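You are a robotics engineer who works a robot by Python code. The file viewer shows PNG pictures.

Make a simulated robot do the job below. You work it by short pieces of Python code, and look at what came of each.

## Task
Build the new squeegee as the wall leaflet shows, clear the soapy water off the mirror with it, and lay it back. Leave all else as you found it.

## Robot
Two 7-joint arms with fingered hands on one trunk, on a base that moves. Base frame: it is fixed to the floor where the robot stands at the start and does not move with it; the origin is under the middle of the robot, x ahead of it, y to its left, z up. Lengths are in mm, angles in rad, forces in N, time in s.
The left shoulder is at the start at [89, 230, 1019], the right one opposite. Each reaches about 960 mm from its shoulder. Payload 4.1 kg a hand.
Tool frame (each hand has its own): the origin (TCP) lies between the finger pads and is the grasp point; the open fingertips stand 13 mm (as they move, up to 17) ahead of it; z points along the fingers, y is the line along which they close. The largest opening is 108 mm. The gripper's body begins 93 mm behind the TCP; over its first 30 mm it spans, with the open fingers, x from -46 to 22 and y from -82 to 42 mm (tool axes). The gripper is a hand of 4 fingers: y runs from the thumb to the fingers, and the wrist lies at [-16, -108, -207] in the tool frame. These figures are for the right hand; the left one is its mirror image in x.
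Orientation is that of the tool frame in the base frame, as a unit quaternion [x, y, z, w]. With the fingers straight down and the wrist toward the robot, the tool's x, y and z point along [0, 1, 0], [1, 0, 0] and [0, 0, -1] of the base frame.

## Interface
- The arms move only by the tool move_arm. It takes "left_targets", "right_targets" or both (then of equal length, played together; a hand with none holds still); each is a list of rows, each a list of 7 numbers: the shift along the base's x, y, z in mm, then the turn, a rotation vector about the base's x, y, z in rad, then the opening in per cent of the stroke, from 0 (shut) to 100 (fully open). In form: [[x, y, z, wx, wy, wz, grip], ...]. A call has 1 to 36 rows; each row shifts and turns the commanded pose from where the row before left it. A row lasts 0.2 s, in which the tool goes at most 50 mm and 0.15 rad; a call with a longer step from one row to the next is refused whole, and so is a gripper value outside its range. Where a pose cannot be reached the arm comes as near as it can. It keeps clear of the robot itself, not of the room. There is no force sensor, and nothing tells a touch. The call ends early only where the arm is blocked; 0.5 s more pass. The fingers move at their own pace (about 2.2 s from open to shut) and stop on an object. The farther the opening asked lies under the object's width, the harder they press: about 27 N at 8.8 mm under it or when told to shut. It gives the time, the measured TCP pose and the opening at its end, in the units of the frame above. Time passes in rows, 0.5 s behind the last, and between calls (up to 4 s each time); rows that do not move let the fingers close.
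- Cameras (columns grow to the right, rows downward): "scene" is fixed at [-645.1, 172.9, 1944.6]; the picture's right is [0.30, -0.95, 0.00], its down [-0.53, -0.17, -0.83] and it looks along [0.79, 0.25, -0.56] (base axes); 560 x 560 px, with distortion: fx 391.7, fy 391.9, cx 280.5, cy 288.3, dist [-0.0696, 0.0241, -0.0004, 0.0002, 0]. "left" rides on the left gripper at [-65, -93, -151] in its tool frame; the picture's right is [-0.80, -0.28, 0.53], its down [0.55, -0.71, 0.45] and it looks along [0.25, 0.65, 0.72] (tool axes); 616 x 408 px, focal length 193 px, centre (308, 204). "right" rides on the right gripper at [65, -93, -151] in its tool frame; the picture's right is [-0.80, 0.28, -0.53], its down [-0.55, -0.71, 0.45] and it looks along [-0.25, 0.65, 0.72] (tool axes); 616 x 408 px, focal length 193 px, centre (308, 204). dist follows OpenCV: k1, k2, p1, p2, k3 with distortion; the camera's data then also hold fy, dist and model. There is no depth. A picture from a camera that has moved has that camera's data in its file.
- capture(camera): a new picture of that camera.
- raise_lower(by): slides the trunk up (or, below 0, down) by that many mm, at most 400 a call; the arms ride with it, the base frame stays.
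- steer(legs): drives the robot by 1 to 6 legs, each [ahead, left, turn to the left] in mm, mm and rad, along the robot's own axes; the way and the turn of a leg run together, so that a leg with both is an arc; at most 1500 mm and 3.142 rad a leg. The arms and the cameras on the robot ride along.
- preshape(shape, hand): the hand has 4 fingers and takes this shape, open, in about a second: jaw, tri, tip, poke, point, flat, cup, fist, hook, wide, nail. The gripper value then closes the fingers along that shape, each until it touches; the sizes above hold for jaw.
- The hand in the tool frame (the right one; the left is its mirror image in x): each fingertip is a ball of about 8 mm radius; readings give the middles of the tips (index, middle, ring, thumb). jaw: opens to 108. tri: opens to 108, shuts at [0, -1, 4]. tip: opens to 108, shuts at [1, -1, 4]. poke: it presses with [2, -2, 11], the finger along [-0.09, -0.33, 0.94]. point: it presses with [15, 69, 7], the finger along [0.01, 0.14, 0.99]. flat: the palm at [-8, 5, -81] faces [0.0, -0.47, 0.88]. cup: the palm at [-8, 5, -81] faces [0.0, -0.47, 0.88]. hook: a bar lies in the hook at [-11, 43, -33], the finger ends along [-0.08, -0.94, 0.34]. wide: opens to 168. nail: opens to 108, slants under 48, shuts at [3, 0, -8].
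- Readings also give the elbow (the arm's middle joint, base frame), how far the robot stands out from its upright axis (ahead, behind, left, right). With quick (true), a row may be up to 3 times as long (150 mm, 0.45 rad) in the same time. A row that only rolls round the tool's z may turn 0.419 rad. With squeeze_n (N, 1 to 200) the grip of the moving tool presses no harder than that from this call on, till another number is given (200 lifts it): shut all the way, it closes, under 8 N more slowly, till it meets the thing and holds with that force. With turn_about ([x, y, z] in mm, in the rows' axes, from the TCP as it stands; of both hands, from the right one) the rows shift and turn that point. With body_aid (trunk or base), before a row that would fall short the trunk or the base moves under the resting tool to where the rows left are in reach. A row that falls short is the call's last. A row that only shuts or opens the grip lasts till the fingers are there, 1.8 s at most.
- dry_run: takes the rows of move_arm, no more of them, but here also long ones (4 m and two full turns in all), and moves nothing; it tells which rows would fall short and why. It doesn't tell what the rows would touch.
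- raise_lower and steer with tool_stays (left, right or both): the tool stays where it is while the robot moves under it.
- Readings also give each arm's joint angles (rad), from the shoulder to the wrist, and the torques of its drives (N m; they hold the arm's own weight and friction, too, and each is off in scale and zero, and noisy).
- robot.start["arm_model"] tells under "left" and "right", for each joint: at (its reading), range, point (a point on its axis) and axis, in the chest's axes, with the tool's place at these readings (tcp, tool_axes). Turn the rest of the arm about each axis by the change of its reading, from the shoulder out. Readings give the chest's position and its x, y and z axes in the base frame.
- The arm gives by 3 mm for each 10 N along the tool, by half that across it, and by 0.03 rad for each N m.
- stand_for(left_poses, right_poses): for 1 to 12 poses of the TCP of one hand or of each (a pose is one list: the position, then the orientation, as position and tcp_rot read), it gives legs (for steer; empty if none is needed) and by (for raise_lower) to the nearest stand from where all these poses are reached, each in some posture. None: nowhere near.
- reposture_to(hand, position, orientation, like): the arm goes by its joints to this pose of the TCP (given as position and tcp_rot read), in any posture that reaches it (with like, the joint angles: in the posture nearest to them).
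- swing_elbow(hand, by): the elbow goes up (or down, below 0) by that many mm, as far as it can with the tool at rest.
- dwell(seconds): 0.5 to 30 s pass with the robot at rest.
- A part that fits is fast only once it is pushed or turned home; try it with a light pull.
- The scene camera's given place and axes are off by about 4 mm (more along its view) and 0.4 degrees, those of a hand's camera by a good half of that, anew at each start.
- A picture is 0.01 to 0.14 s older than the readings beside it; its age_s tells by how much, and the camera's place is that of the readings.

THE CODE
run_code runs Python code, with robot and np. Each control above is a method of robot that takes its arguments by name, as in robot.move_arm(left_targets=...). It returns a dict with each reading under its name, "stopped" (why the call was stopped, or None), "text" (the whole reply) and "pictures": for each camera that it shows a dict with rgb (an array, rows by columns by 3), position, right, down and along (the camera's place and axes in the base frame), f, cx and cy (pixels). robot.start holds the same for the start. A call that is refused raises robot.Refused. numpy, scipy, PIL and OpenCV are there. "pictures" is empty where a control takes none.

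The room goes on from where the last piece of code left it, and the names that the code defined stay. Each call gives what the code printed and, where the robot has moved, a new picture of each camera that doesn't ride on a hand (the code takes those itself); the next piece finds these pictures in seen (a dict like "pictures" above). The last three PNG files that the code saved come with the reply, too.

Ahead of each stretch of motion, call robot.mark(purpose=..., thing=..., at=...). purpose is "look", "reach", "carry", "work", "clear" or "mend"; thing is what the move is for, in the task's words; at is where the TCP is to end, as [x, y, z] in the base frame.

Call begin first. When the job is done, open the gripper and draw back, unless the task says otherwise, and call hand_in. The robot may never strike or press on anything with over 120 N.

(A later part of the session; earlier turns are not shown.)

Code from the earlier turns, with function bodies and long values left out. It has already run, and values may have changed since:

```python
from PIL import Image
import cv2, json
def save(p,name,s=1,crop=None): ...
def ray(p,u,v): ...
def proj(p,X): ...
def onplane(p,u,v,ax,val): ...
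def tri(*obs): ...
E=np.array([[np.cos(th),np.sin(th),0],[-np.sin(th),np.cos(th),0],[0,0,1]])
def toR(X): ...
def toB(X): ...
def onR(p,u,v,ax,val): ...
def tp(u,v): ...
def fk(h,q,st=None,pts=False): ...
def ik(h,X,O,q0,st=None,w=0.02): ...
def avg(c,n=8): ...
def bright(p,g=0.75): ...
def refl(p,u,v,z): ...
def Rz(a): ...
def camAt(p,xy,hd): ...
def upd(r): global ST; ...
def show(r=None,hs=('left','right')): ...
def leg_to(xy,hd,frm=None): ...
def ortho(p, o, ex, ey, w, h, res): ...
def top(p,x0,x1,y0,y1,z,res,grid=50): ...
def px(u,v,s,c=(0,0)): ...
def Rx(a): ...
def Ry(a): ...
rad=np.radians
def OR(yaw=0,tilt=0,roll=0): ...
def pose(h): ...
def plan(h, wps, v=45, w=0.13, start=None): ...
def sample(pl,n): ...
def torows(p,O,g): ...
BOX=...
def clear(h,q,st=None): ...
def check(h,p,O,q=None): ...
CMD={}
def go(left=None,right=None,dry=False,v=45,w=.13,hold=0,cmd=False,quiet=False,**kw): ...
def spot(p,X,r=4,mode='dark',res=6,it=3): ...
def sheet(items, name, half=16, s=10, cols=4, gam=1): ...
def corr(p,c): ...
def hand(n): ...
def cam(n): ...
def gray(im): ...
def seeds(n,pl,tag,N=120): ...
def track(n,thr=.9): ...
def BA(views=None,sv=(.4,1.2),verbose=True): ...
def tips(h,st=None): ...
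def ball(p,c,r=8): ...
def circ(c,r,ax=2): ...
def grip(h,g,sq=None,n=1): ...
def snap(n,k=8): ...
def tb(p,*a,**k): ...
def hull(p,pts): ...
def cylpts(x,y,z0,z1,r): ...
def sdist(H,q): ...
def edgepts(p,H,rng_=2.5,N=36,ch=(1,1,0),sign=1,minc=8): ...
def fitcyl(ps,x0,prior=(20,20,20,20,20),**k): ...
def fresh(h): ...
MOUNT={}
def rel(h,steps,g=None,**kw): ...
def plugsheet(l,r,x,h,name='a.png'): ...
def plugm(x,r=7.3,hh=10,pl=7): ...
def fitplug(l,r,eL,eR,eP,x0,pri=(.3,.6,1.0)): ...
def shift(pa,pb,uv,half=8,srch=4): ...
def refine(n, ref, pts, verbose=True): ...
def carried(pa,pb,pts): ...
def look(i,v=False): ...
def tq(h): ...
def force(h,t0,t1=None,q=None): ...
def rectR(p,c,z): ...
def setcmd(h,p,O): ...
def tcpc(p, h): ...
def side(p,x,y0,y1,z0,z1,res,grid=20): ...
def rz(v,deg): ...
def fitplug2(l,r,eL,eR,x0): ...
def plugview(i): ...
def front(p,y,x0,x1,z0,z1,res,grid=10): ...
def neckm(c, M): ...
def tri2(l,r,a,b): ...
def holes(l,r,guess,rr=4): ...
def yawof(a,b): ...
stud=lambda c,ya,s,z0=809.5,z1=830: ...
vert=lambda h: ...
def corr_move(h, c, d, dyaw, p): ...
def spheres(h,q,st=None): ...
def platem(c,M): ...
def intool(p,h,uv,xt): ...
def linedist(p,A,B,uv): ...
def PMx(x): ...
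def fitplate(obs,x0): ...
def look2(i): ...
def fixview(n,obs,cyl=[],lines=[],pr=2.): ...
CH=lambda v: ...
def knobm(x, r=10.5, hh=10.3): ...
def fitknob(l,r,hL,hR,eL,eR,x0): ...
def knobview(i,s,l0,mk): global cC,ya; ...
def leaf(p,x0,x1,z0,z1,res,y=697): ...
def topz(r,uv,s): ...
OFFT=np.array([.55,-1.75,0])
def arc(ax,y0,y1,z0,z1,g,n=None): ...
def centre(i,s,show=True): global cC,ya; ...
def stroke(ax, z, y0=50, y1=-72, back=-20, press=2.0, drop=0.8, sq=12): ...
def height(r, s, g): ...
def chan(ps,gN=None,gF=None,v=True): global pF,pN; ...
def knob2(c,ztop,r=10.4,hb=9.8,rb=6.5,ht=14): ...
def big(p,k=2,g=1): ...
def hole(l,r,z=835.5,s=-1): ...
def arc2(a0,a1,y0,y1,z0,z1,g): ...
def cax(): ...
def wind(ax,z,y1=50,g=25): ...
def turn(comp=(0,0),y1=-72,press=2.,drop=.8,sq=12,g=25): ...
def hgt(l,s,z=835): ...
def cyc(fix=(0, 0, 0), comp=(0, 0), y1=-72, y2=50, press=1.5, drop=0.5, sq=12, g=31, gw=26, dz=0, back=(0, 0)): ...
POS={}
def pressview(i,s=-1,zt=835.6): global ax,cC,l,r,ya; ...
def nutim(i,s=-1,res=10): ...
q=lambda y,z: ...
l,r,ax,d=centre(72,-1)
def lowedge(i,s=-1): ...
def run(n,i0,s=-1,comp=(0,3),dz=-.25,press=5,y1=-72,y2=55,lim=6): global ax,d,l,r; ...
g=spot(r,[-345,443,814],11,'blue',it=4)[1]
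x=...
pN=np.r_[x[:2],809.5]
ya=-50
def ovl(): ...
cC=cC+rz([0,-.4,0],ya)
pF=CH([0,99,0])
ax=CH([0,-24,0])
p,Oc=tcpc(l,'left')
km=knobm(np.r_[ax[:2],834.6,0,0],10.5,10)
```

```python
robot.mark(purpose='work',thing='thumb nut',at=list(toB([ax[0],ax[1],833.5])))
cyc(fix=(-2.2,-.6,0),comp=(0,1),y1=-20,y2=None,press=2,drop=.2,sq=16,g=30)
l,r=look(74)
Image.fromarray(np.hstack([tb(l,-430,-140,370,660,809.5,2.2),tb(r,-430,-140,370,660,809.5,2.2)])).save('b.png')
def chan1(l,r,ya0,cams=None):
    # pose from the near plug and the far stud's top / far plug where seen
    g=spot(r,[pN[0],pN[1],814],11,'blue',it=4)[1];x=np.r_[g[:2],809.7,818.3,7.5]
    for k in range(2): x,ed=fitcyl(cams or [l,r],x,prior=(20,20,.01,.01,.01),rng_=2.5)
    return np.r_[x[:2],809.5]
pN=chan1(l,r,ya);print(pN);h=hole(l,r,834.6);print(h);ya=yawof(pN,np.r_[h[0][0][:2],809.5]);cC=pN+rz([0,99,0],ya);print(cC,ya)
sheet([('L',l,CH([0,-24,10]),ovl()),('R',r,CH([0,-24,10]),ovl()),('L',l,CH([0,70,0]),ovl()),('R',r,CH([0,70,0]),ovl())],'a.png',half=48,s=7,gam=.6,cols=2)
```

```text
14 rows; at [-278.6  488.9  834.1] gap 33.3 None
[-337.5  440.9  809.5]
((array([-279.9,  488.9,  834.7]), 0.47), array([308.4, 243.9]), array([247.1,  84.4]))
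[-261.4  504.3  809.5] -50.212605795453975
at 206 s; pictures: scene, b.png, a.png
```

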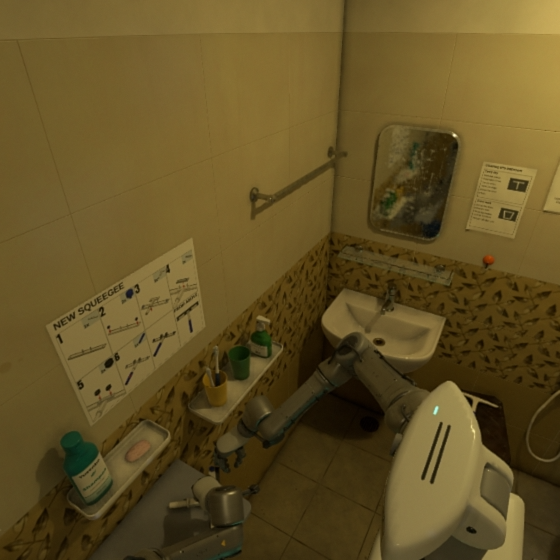

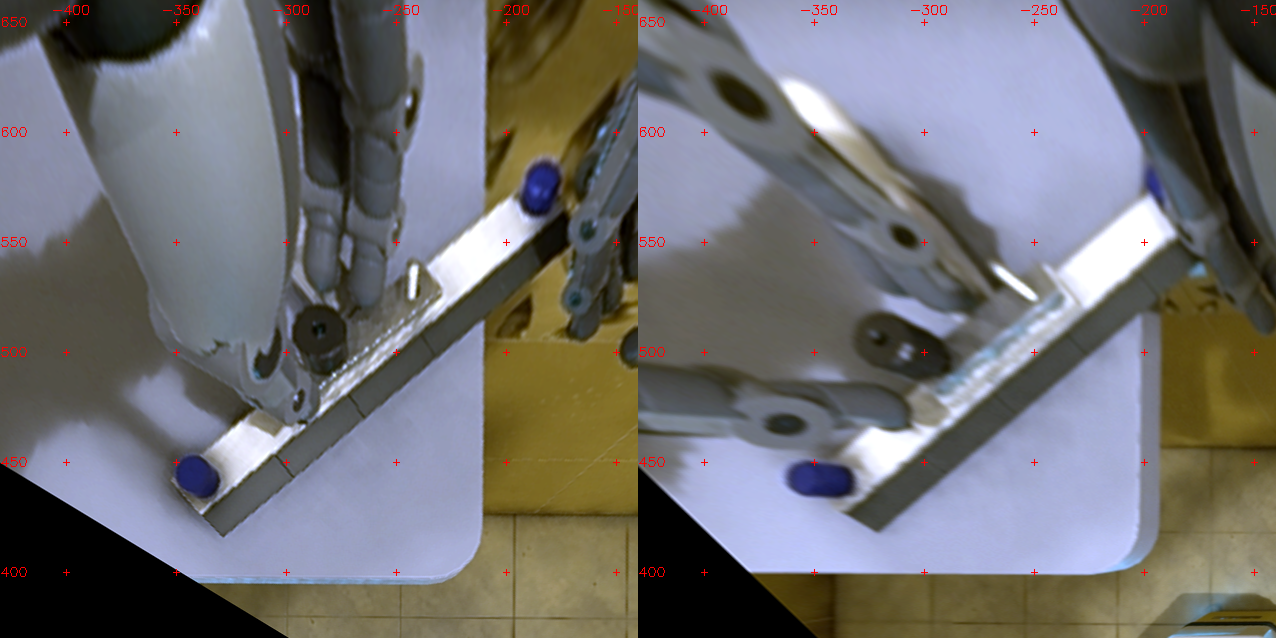

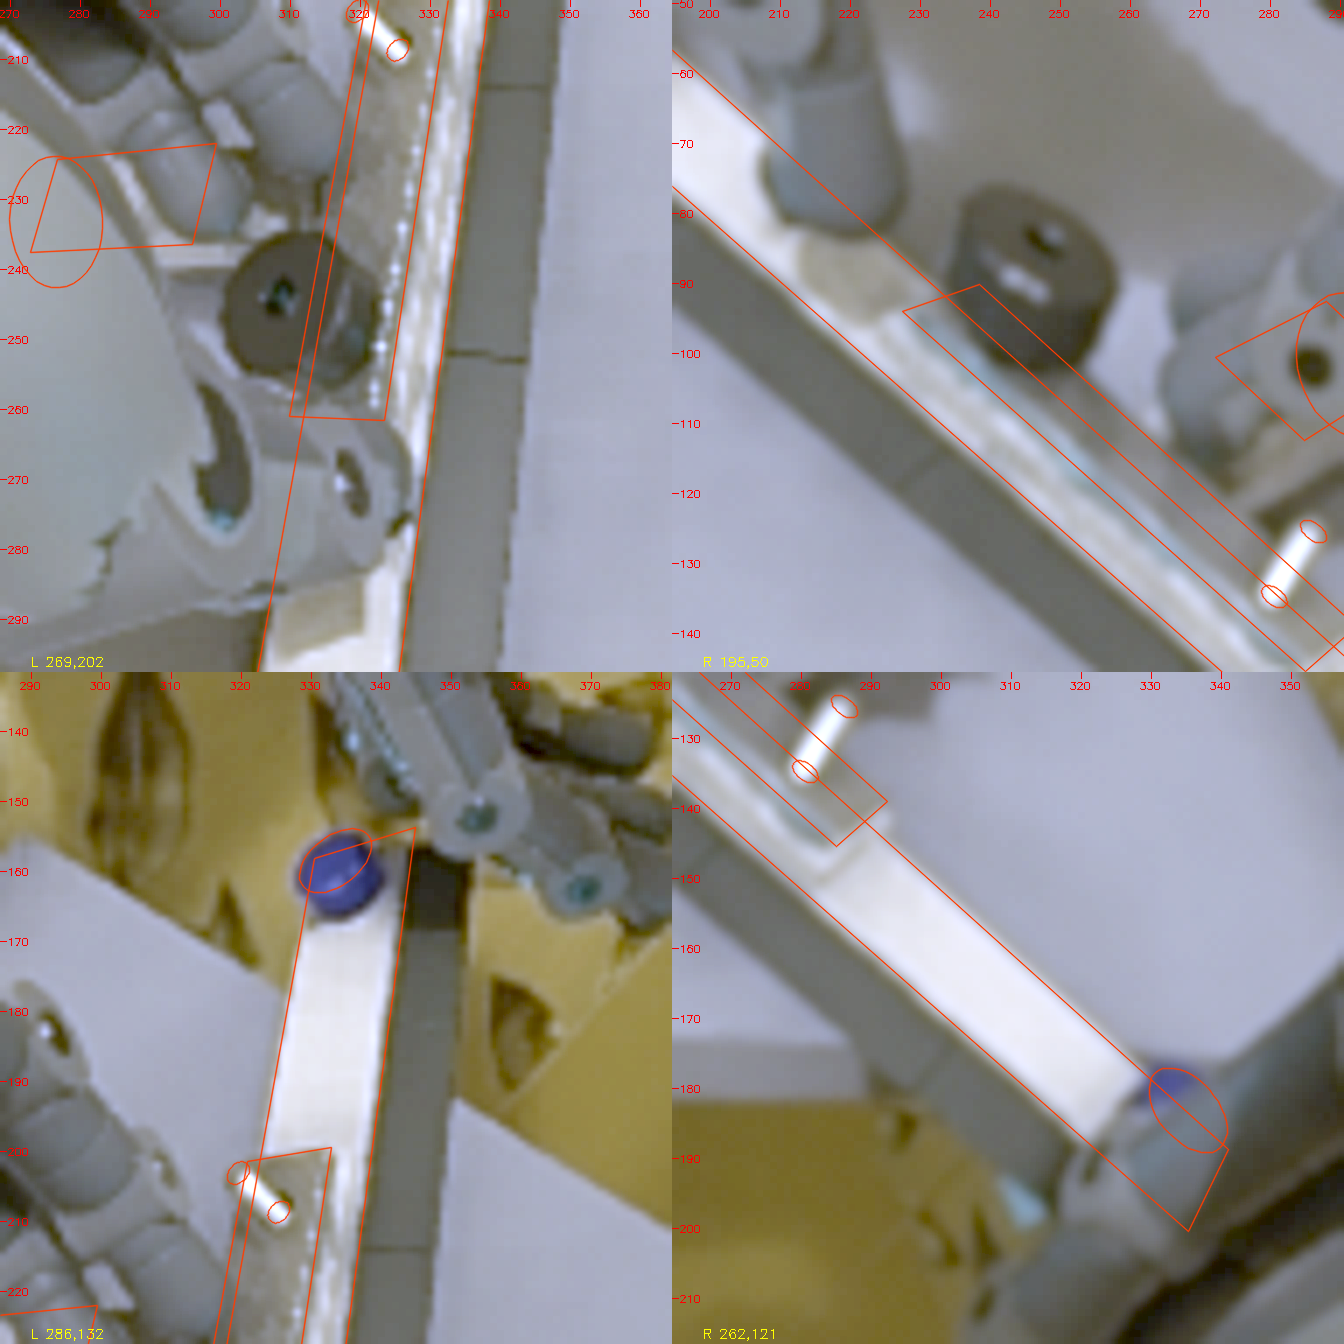

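```python
cC,ya=chan([l,r],v=True) if False else (cC,ya)
sheet([('L',l,(352,158),[]),('R',r,(322,205),[])],'a.png',half=34,s=10,gam=.6,cols=2)
loc=lambda X:rz(np.array(X)-cC,-ya)
for a,b in(((354,152),(321,192)),((369,162),(312,216))):
    X,e=tri2(l,r,a,b);print(X,e,loc(X))
print([loc(t) for t in tips('right')])
POS[74]=(cC.copy(),ya);POS[72]=(np.array([-269.7,513,809.5]),-15.44)
T=[]
for i in(57,64,68,74):
    im=nutim(i);a=np.ascontiguousarray(((im/[1,.85,.45]/200).clip(0,1)**.55*255).astype(np.uint8))
    for z in range(800,851,5): y=int((850-z)*10);cv2.line(a,(0,y),(8 if z%10 else 440,y),(255,0,0),1)
    cv2.putText(a,str(i),(10,20),0,.6,(255,255,0),2);T.append(a[:,50:390])
Image.fromarray(np.hstack(T)).save('b.png')
```

```text
[-171.4  535.8  826.2] 0.86 [33.4 89.3 16.7]
[-159.9  539.6  794.8] 1.38 [ 37.8 100.7 -14.7]
[array([ 50. , 102.7, -23.3]), array([ 45.1, 120.5, -23.3]), array([ 43.2, 138. , -20.4]), array([ 74.5, 114.9, -21.7])]
at 206 s; pictures: a.png, b.png
```

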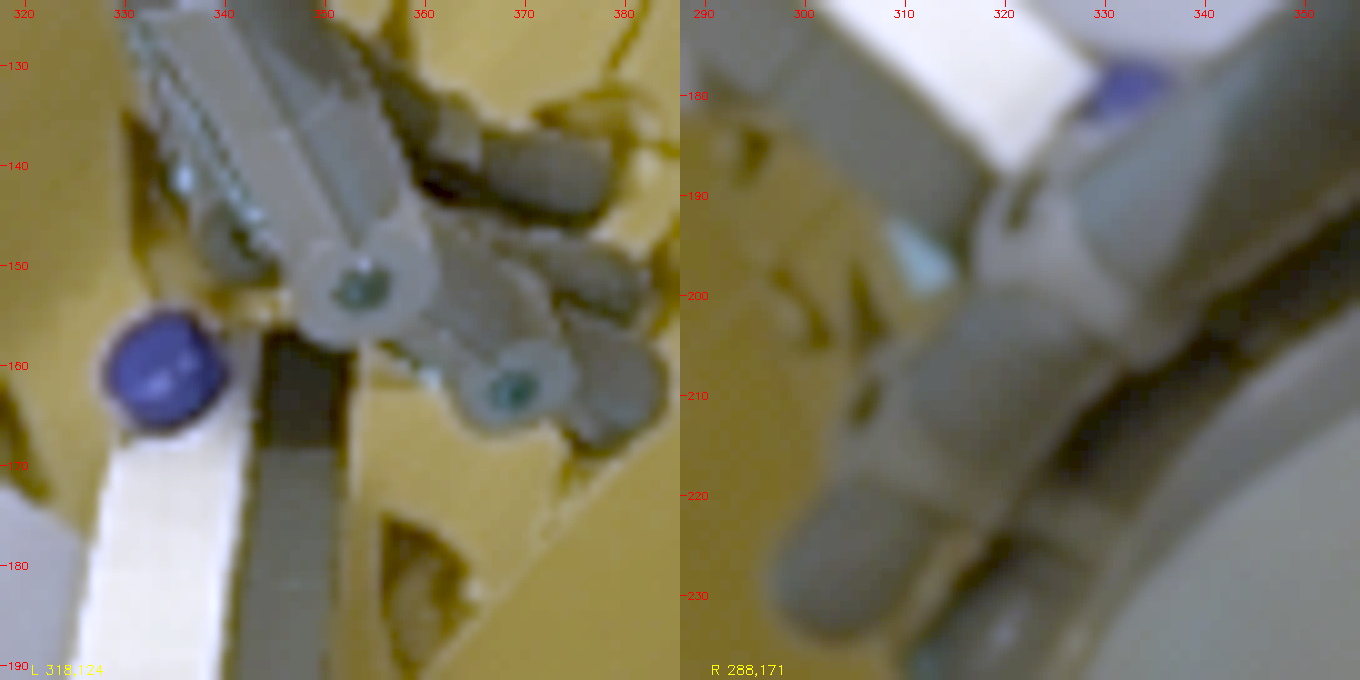

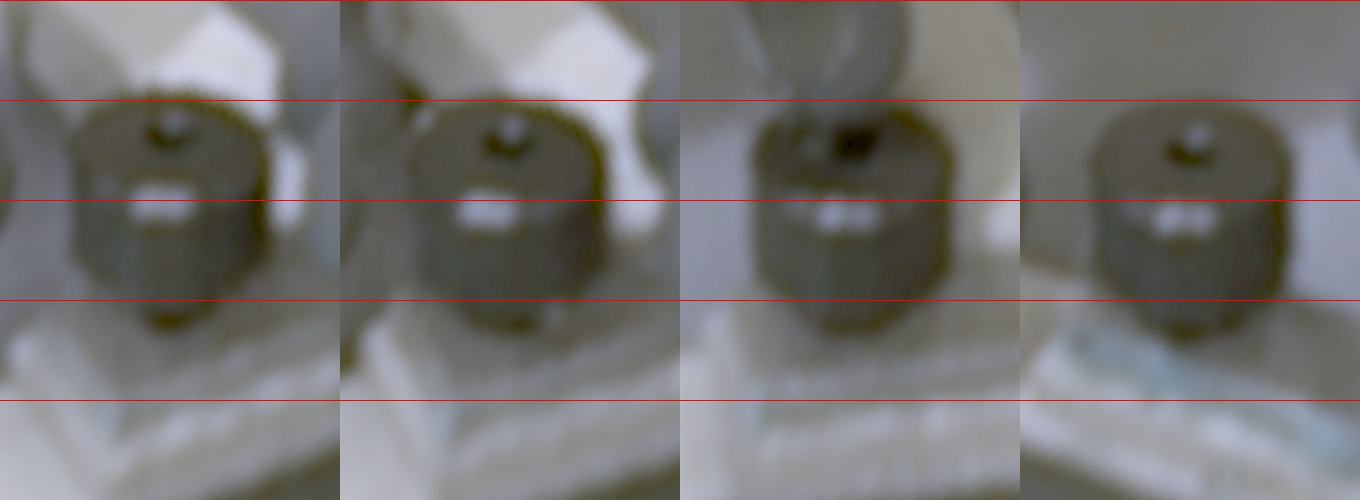

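```python
Rm,tm=MOUNT['right']
def vcam(h,p,O):
    Rm,t=MOUNT[h];M=E.T@O@Rm;return dict(position=toB(p+O@t),right=M[:,0],down=M[:,1],along=M[:,2],f=193.,cx=308.,cy=204.)
BOX['chan']=([-210,520,798],[-158,590,820]);BOX['table']=([-702,400,765],[-207,700,800])
def hpts(h,p,O):
    sg=1 if h=='right' else -1
    return [(p+O@np.array([sg*x,y,z]),r) for x,y,z,r in[(65,-93,-151,28),(-13,-40,-120,40),(-13,5,-90,38),(-10,28,-40,30),(12,35,-45,12),(-36,35,-45,12),(0,0,0,20),(5,-42,-50,18),(-16,-108,-207,54)]]
def hclear(h,p,O): return min((round(np.linalg.norm(c-np.clip(c,lo,hi))-r),k) for c,r in hpts(h,p,O) for k,(lo,hi) in BOX.items())
res=[];G=[np.array([-279.9,488.9,819]),np.array([-265,530,819.]),np.array([-265,482,819.])]
for yaw in range(0,61,10):
  for tilt in range(10,61,10):
    O=OR(yaw,tilt);off=O@tm
    for x in range(-170,-60,10):
      for y in range(470,600,10):
        p=np.array([x,y,832-off[2]]);c=vcam('right',p,O);sc_=[]
        for g in G:
            uv=proj(c,toB(np.array([g,g+[0,0,1]])));ok=(toB(g)-c['position'])@c['along']>30 and 30<uv[0,0]<586 and 30<uv[0,1]<378
            sc_.append(np.linalg.norm(uv[1]-uv[0])*ok)
        if min(sc_)>0 and hclear('right',p,O)[0]>=15: res.append((round(min(sc_),2),np.round(sc_,2).tolist(),yaw,tilt,p.round().tolist(),(p+off).round().tolist(),hclear('right',p,O)))
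res.sort(reverse=True)
for x in res[:14]: print(x)
```

```text
(np.float64(1.56), [2.4, 1.56, 2.48], 0, 40, [-120.0, 550.0, 776.0], [-184.0, 381.0, 832.0], (15, 'table'))
(np.float64(1.52), [2.31, 1.52, 2.39], 0, 50, [-110.0, 550.0, 806.0], [-174.0, 374.0, 832.0], (24, 'table'))
(np.float64(1.5), [2.24, 1.5, 2.3], 0, 60, [-120.0, 540.0, 837.0], [-184.0, 362.0, 832.0], (22, 'chan'))
(np.float64(1.49), [2.24, 1.49, 2.32], 0, 50, [-120.0, 550.0, 806.0], [-184.0, 374.0, 832.0], (18, 'chan'))
(np.float64(1.48), [2.21, 1.48, 2.28], 0, 40, [-110.0, 540.0, 776.0], [-174.0, 371.0, 832.0], (25, 'table'))
(np.float64(1.45), [2.15, 1.45, 2.21], 0, 40, [-120.0, 540.0, 776.0], [-184.0, 371.0, 832.0], (17, 'chan'))
(np.float64(1.45), [2.12, 1.45, 2.26], 10, 50, [-110.0, 570.0, 806.0], [-142.0, 386.0, 832.0], (28, 'chan'))
(np.float64(1.45), [2.11, 1.45, 2.23], 10, 60, [-120.0, 560.0, 837.0], [-152.0, 374.0, 832.0], (22, 'chan'))
(np.float64(1.44), [2.13, 1.44, 2.2], 0, 50, [-100.0, 540.0, 806.0], [-164.0, 364.0, 832.0], (36, 'table'))
(np.float64(1.44), [2.1, 1.44, 2.24], 10, 50, [-120.0, 570.0, 806.0], [-152.0, 386.0, 832.0], (18, 'chan'))
(np.float64(1.43), [2.09, 1.43, 2.14], 0, 60, [-110.0, 530.0, 837.0], [-174.0, 352.0, 832.0], (31, 'chan'))
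(np.float64(1.41), [2.07, 1.41, 2.14], 0, 50, [-110.0, 540.0, 806.0], [-174.0, 364.0, 832.0], (28, 'chan'))
(np.float64(1.41), [2.04, 1.41, 2.16], 10, 40, [-110.0, 560.0, 776.0], [-143.0, 383.0, 832.0], (27, 'chan'))
(np.float64(1.4), [2.05, 1.4, 2.11], 0, 40, [-100.0, 530.0, 776.0], [-164.0, 361.0, 832.0], (36, 'chan'))
at 206 s; pictures: none, as the robot has not moved
```

```python
O=OR(12,45);pR=np.array([-110,565,830-(O@tm)[2]]);print(pR,pR+O@tm)
W=[(np.array([-120,535,790]),OR(40,12),11),(pR,O,11)]
go(right=W,dry=True)
pl=plan('right',W);p_,O_,_=sample(pl,12);print([hclear('right',a,b) for a,b in zip(p_,O_)])
```

```text
[-110.   565.   788.8] [-136.2  382.5  830. ]
right model end q [0.02, 0.32, -0.24, 1.43, 0.14, 0.05, 0.18] err 0.0 elbow [-57.  22. 940.] min clear (-15, 'fing', 'chan', [-136.0, 530.0, 790.0])
8 rows ['every row is in reach']
[(-17, 'chan'), (-10, 'chan'), (-2, 'chan'), (6, 'chan'), (10, 'chan'), (13, 'chan'), (17, 'chan'), (20, 'chan'), (23, 'chan'), (25, 'chan'), (27, 'chan'), (28, 'chan'), (29, 'chan')]
at 206 s; pictures: scene
```

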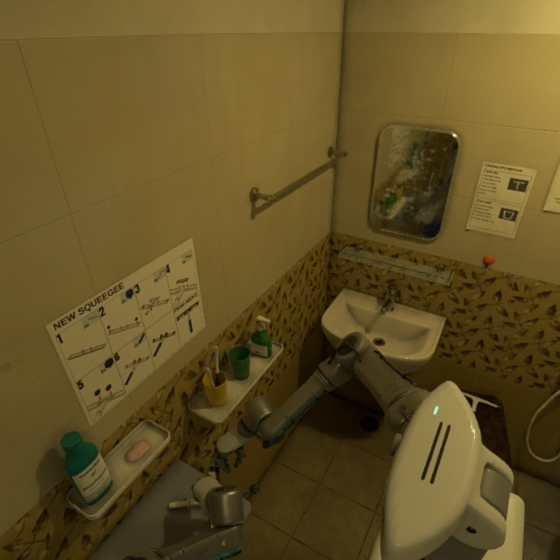

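```python
robot.mark(purpose='look',thing='thumb nut',at=list(toB(pR)))
go(right=W,hold=1)
l,r=look(75);print(toR(r['position']))
Image.fromarray(big(r)).save('b.png')
def lowview(r,name='a.png',y0=-60,y1=60,res=11):
    a=CH([0,0,0]);ey=rz([0,1,0],ya)
    im=ortho(r,CH([0,y0,36]),ey,[0,0,-1],y1-y0,50,res).astype(float);im=np.ascontiguousarray(((im/[1,.85,.45]/np.percentile(im[...,0],99)).clip(0,1)**.6*255).astype(np.uint8))
    for z in range(800,846,5):
        y=int((845.5-z)*res);cv2.line(im,(0,y),(14,y),(255,0,0),1);cv2.putText(im,str(z),(16,y+4),0,.4,(255,0,0))
        for x in range(100,im.shape[1],100): cv2.line(im,(x-3,y),(x+3,y),(255,0,0),1)
    Image.fromarray(im).save(name)
lowview(r)
```

```text
right at [-109.8  565.2  786.2] err [ 0.2  0.2 -2.6] rot err deg [ 0.2  0.  -0.2] gap 13.0 q [0.021, 0.307, -0.237, 1.407, 0.068, 0.08, 0.236] clear (33, 'fing', 'chan')
["right joints allow a turn about the tool's z of: [0.524, -5.236]"]
[-141.2  381.6  826.6]
at 208 s; pictures: scene, b.png, a.png
```

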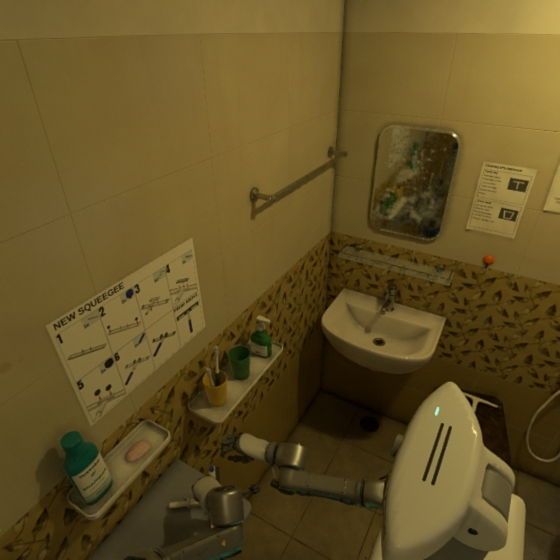

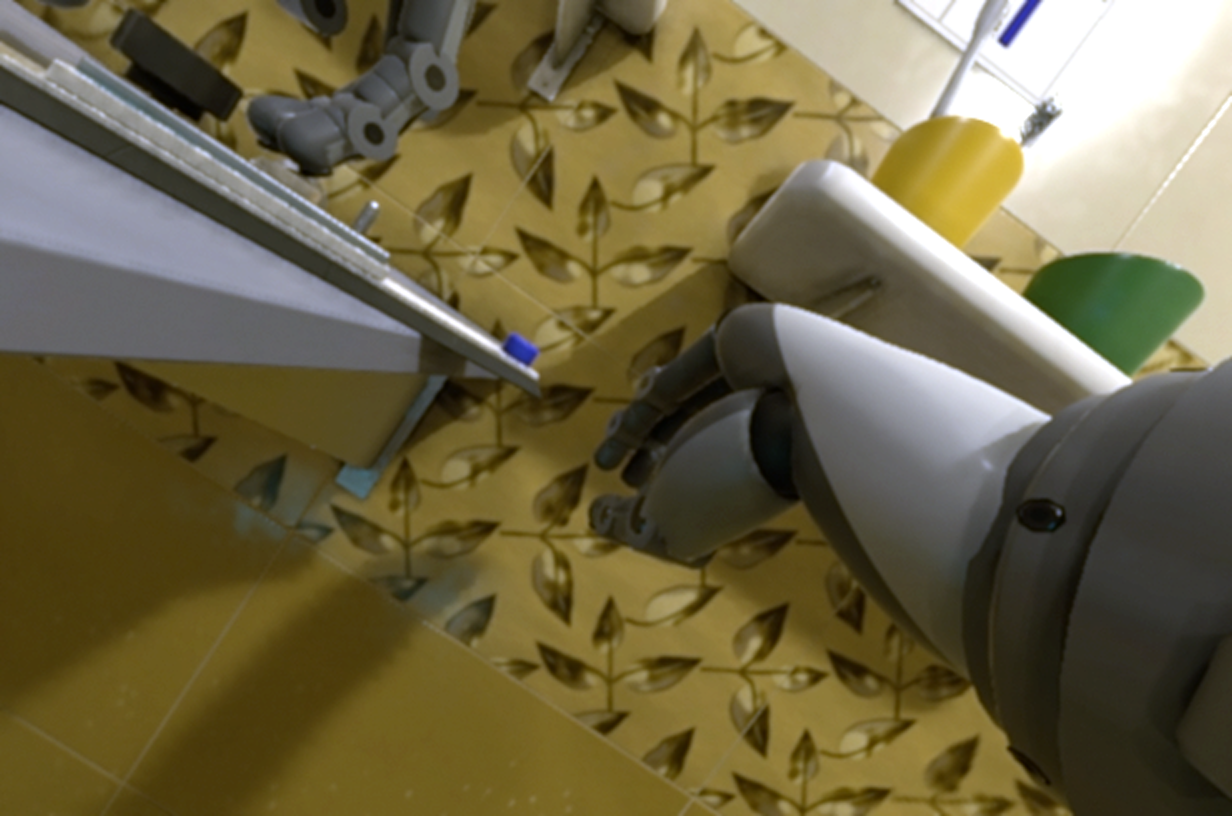

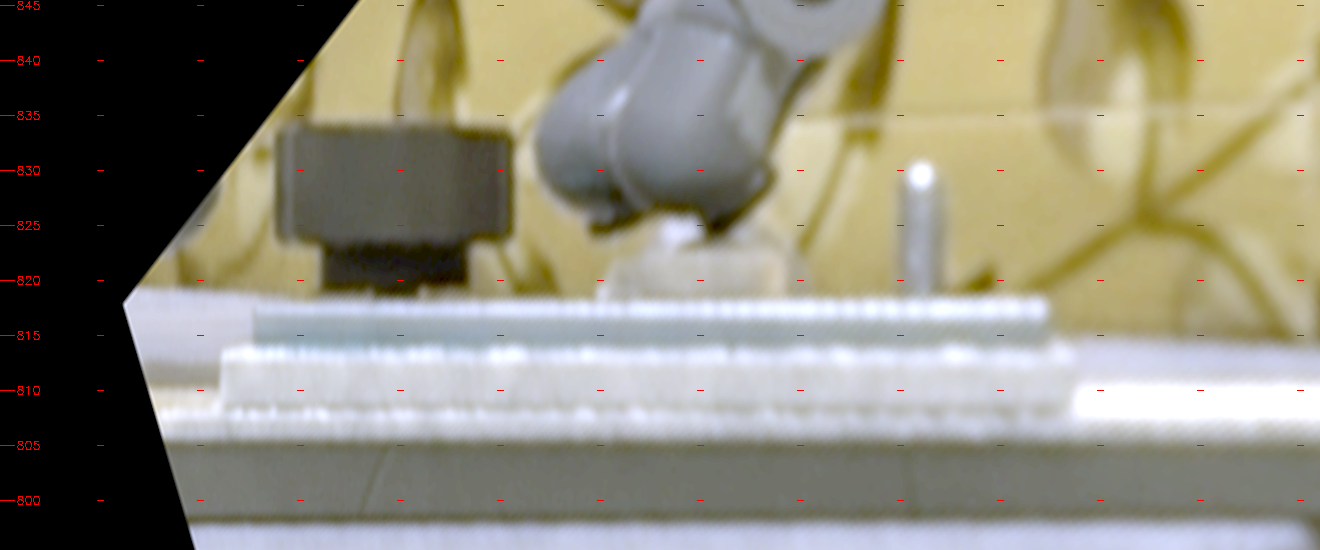

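```python
def gapview(r,s=-1,name='a.png',res=30,k=32):
    q=dict(r);q['rgb']=avg('right',k)['rgb'] if k else r['rgb']
    a=CH([0,24*s,0]);d=toR(r['position'])-a;d[2]=0;d/=np.linalg.norm(d);ey=np.array([-d[1],d[0],0])
    im=ortho(q,np.r_[(a-ey*16)[:2],839],ey,[0,0,-1],32,28,res).astype(float);g=im[...,0]+im[...,1]
    zs=839-(np.arange(g.shape[0])+.5)/res;xs=(np.arange(g.shape[1])+.5)/res-16
    row=g[np.abs(zs-829)<2].mean(0);m=row<(row[np.abs(xs)<5].mean()+np.percentile(row,90))/2;x0=np.median(xs[m&(np.abs(xs)<13)])
    o=np.ascontiguousarray(((im/[1,.85,.45]/np.percentile(im[...,0],99)).clip(0,1)**.6*255).astype(np.uint8))
    for z in range(812,839): y=int((839-z)*res);cv2.line(o,(0,y),(14,y),(255,0,0),1);cv2.putText(o,str(z),(16,y+4),0,.4,(255,0,0))
    Image.fromarray(o).save(name)
    out={}
    for nm,sel in(('boss',(np.abs(xs-x0)>3.3)&(np.abs(xs-x0)<5.5)),('rim',(np.abs(xs-x0)>7.5)&(np.abs(xs-x0)<9.5))):
        pr=g[:,sel].mean(1);gr=np.gradient(cv2.GaussianBlur(pr[:,None],(1,0),0,sigmaY=res*.2)[:,0]) if False else np.gradient(np.convolve(pr,np.ones(9)/9,'same'))
        if nm=='boss':
            w=(zs>816)&(zs<822.5);out['boss bottom']=round(zs[w][gr[w].argmax()],2);w=(zs>831)&(zs<838);out['top']=round(zs[w][gr[w].argmin()],2)
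            print([(round(z,1),int(v)) for z,v in zip(zs,pr) if 815.5<z<822][::8])
        else: w=(zs>821)&(zs<827);out['body bottom']=round(zs[w][gr[w].argmax()],2)
    print(round(x0,1),out);return q
q75=gapview(r)
```

```text
[(np.float64(822.0), 6), (np.float64(821.7), 7), (np.float64(821.4), 7), (np.float64(821.2), 8), (np.float64(820.9), 9), (np.float64(820.6), 9), (np.float64(820.4), 9), (np.float64(820.1), 10), (np.float64(819.8), 12), (np.float64(819.6), 18), (np.float64(819.3), 30), (np.float64(819.0), 45), (np.float64(818.8), 62), (np.float64(818.5), 81), (np.float64(818.2), 103), (np.float64(818.0), 126), (np.float64(817.7), 147), (np.float64(817.4), 159), (np.float64(817.2), 157), (np.float64(816.9), 145), (np.float64(816.6), 130), (np.float64(816.4), 118), (np.float64(816.1), 111), (np.float64(815.8), 107), (np.float64(815.6), 105)]
0.0 {'boss bottom': np.float64(818.08), 'top': np.float64(834.22), 'body bottom': np.float64(823.28)}
at 208 s; pictures: a.png
```

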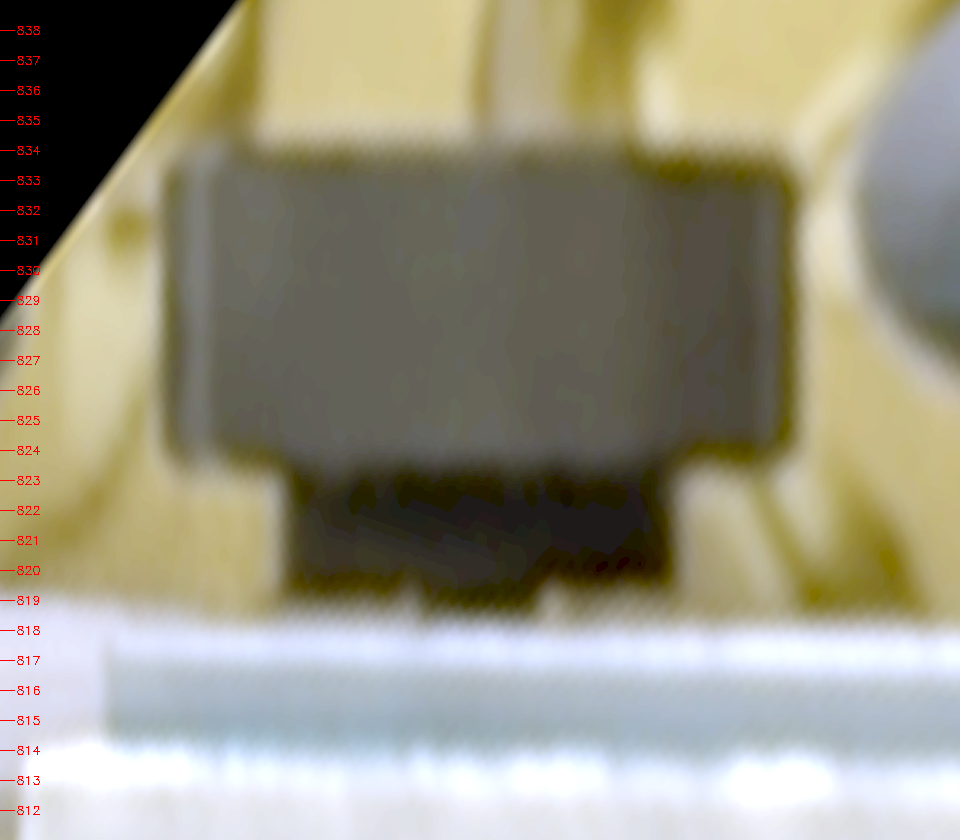

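```python
O=OR(25,45);tipI=np.array([9,8,4.]);ball_=CH([32,97,0]);pR=np.r_[(ball_-O@tipI)[:2],795];print(pR,pR+O@tm,pR+O@tipI)
ax=CH([0,-24,0]);del BOX['chan']
p_,O_=tcpc(l,'left');print('left',p_,CMD['left'][0],ax)
robot.mark(purpose='work',thing='thumb nut',at=list(toB([ax[0],ax[1],833.5])))
a,y=cax();WL=arc2(a,np.r_[ax[:2],0]+[-.3,.3,0],y,55,CMD['left'][0][2],835.3,28)
WR=[(pR+[14,-12,0],OR(22,45),0,12),(pR,O,0,5)]
go(left=WL,right=WR,cmd='left',w=.145,hold=1)
l,r=look(76)
def chan2(l,r,v=True):
    # pose from the far plug (right view, level) and what the left view sees
    global cC,ya,pN,pF
    return cC,ya
Image.fromarray(np.vstack([big(l),big(r)])).save('b.png')
sheet([('L',l,CH([0,-24,10]),ovl()),('R',r,CH([0,-24,10]),ovl()),('L',l,CH([0,80,0]),ovl()),('R',r,CH([0,80,0]),ovl())],'a.png',half=48,s=7,gam=.6,cols=2)
print([loc(t) for t in tips('right')])
```

```text
[-154.7  537.9  795. ] [-139.1  354.1  836.2] [-166.4  541.7  797.8]
left [-277.4  489.1  833.5] [-278.3  490.   835.2] [-279.9  488.9  809.5]
left at [-276.8  488.1  834.8] err [ 1.6 -0.5 -0.5] rot err deg [0.1 0.1 0.2] gap 29.3 q [1.215, -0.145, -1.679, 1.093, 0.862, -1.772, 2.573] clear (51, 'fing', 'table')
right at [-153.9  538.5  795.3] err [0.7 0.6 0.3] rot err deg [-0.1 -0.1  0.1] gap 0.0 q [0.024, 0.499, -0.468, 1.471, 0.12, 0.155, 0.339] clear (51, 'fing', 'table')
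["left joints allow a turn about the tool's z of: [3.491, -0.349]", "right joints allow a turn about the tool's z of: [0.698, -2.443]"]
[array([ 32.9,  98.8, -13.2]), array([ 40.5, 115.7, -13.5]), array([ 46.3, 131.1, -11.5]), array([ 43.6, 101.3, -18.7])]
at 211 s; pictures: scene, b.png, a.png
```

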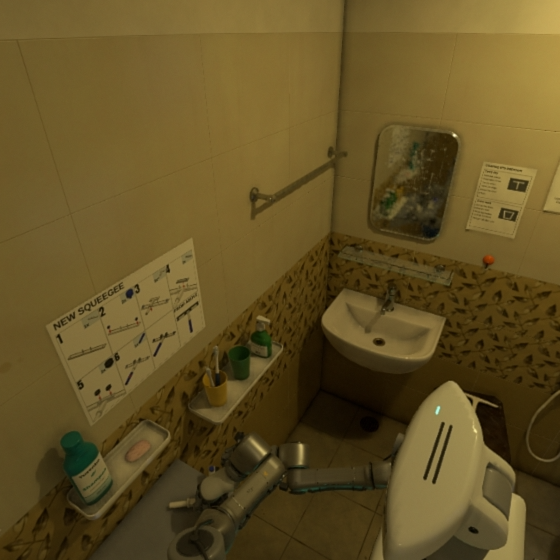

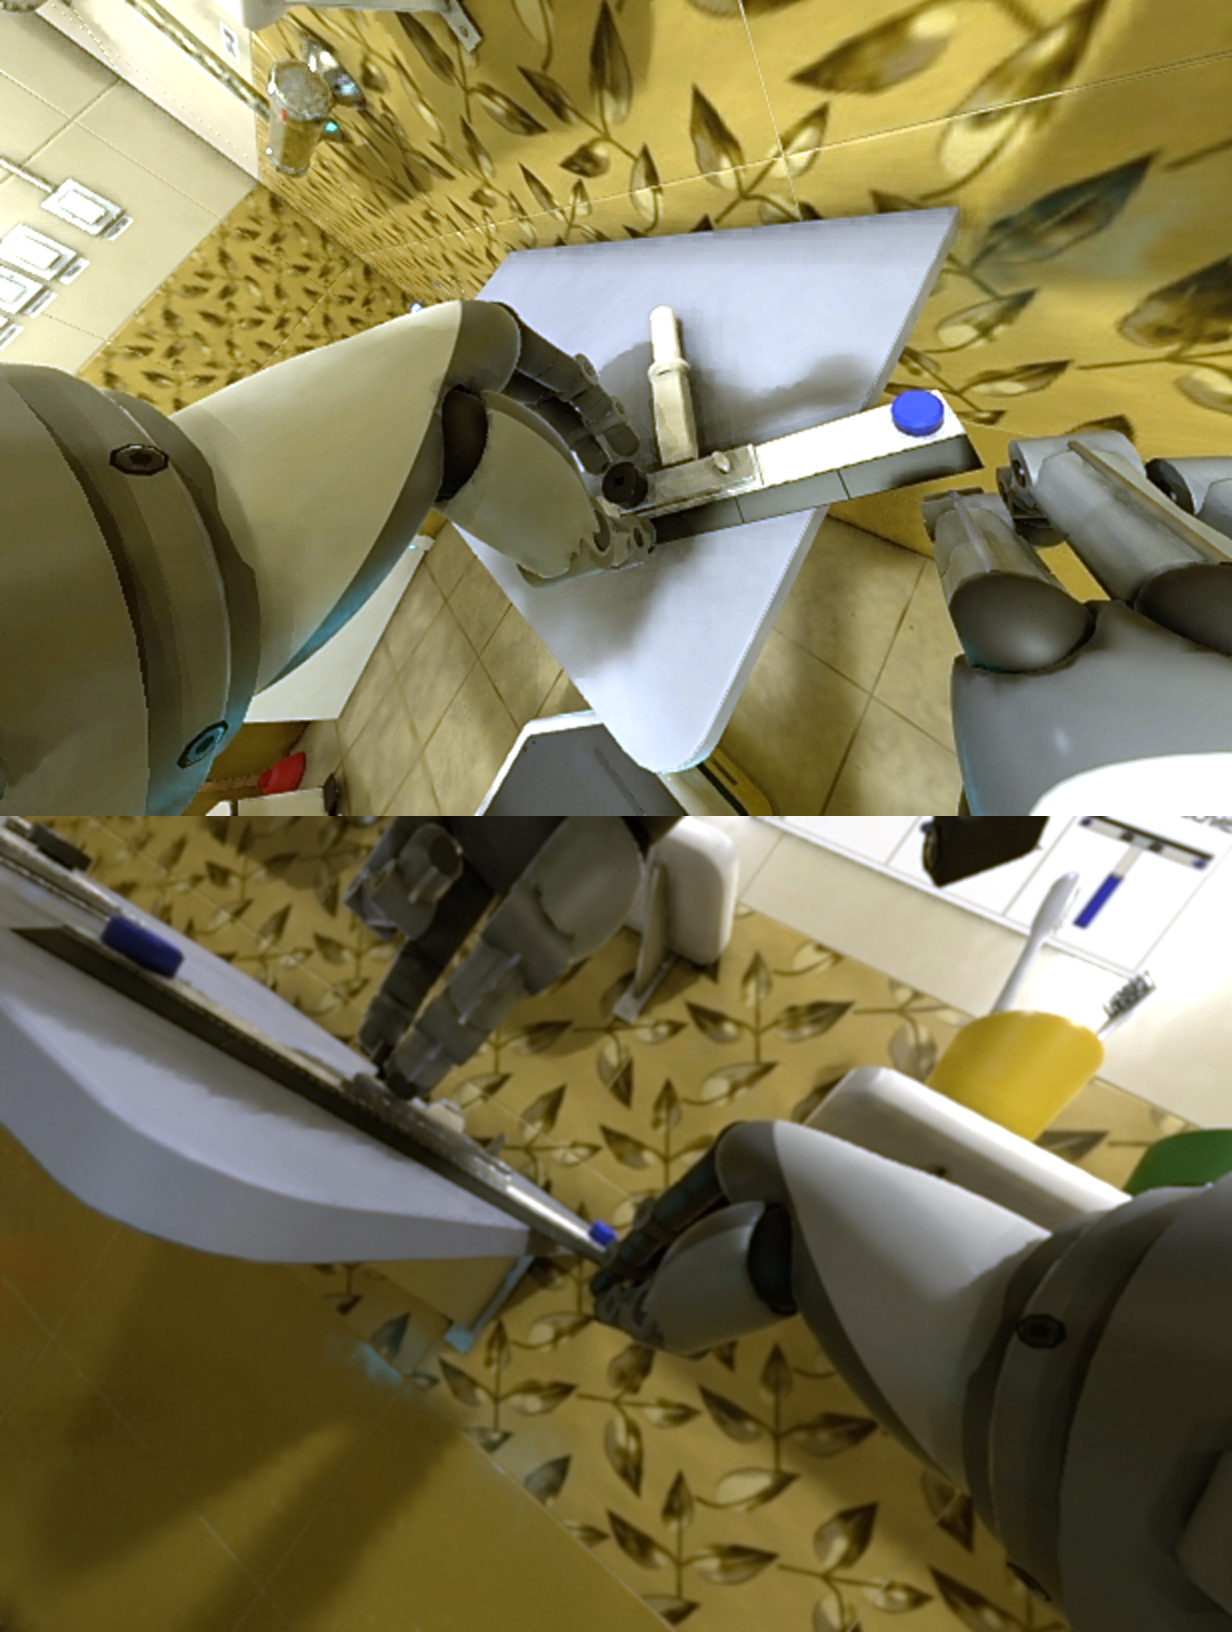

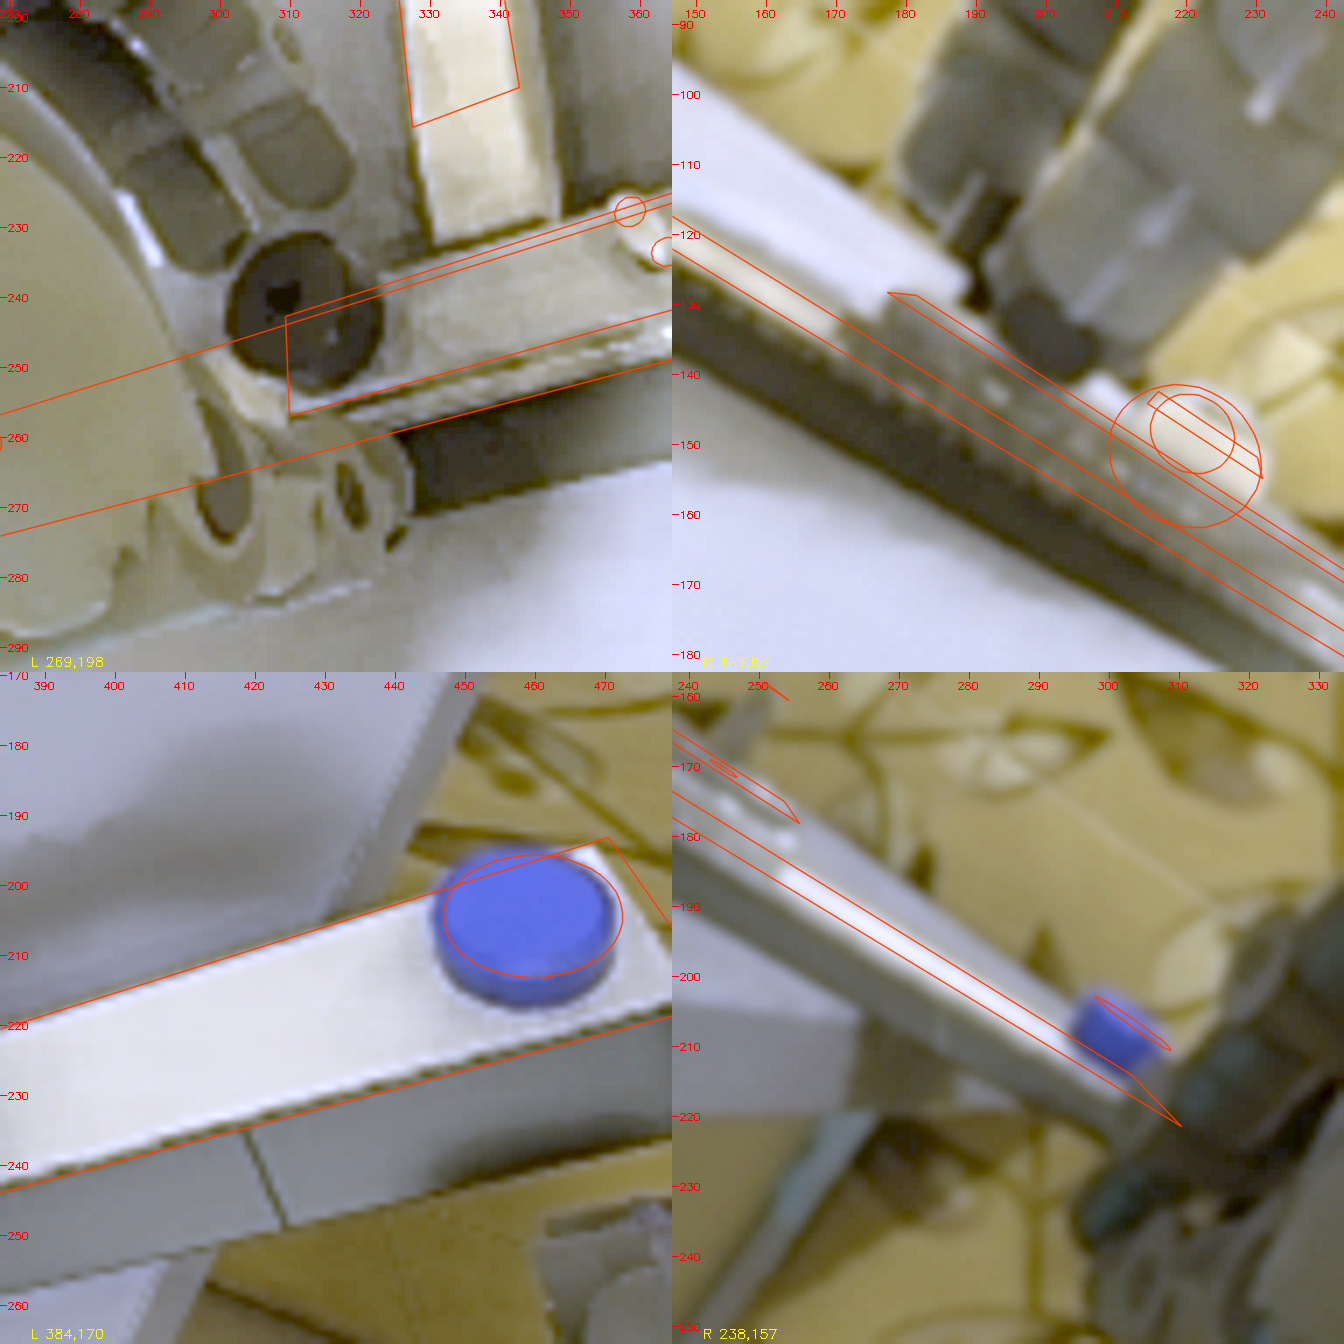

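```python
def centreL(i,s,zt,pl=1):
    # nut axis from its hole, channel yaw from one plug, both in the left view
    global cC,ya,l,r,ax,d,pN,pF
    l,r=look(i);p,O=tcpc(l,'left');y=np.degrees(np.arctan2(-O[0,1],O[1,1]))
    g=CH([0,24*s,0]);X=spot(l,[g[0],g[1],zt],3.5,it=5)[1];ax=np.r_[X[:2],809.5]
    g=CH([0,99*pl,0]);g=spot(l,[g[0],g[1],816],11,'blue',it=5)[1];x=np.r_[g[:2],809.7,818.3,7.5]
    for k in range(2): x,ed=fitcyl([l],x,prior=(20,20,.01,.01,.01),rng_=2.5)
    P=np.r_[x[:2],809.5];ln=np.linalg.norm(P-ax);y_=yawof(ax,P) if pl>0 else yawof(P,ax)
    ok=abs(ln-abs(99*pl-24*s))<3
    if ok: ya=y_;cC=ax-rz([0,24*s,0],ya);pN,pF=CH([0,-99,0]),CH([0,99,0])
    d=(ax+rz(OFFT,y)-p)[:2];print(i,'ax',ax[:2],'yaw',round(y_,1),'len',round(ln,1),'tcp z',round(p[2],1),'off',d,'' if ok else 'BAD');return ok
def run(n,i0,s,zt,comp=(0,1.5),press=2,y1=-72,y2=55,lim=8,ztcp=834.,hold=None,sq=13,g=31,gw=27):
    for k in range(n):
        y_=ya;z=tcpc(l,'left')[0][2];fx=np.r_[d*.8,np.clip(ztcp-z,-1,1)*.6]
        if np.abs(fx).max()<.7: fx*=0
        cyc(fix=fx,comp=comp,y1=y1,y2=y2,press=press,drop=.3,sq=sq,back=(-comp[0],-comp[1]),dz=0,g=g,gw=gw)
        zt-=.28
        if not centreL(i0+k,s,zt) or abs(ya-y_)>lim or np.abs(d).max()>4.5: print('stop');break
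centreL(76,-1,834.2)
robot.mark(purpose='work',thing='thumb nut',at=list(toB([ax[0],ax[1],834])))
run(4,77,-1,834.2)
sheet([('L',l,CH([0,-24,10]),ovl()),('R',r,CH([0,-24,10]),ovl()),('L',l,CH([0,80,0]),ovl()),('R',r,CH([0,80,0]),ovl())],'a.png',half=48,s=7,gam=.6,cols=2)
```

```text
76 ax [-280.8  489.3] yaw -50.4 len 122.9 tcp z 834.0 off [-1.4  0.8] 
35 rows; at [-279.5  488.4  835. ] gap 30.7 None
77 ax [-281.2  490.3] yaw -53.0 len 123.2 tcp z 834.4 off [-0.3  1.3] 
35 rows; at [-279.1  490.   833.8] gap 30.4 None
78 ax [-281.6  490.4] yaw -53.0 len 123.4 tcp z 835.0 off [-0.1  0.2] 
34 rows; at [-279.4  489.8  833.5] gap 28.7 None
79 ax [-281.7  488.4] yaw -52.1 len 123.5 tcp z 834.7 off [-0.3 -1.4] 
35 rows; at [-278.7  487.5  835.6] gap 31.1 None
80 ax [-283.8  489.3] yaw -53.0 len 123.9 tcp z 835.5 off [-1.9 -0.1]
at 247 s; pictures: scene, a.png
```

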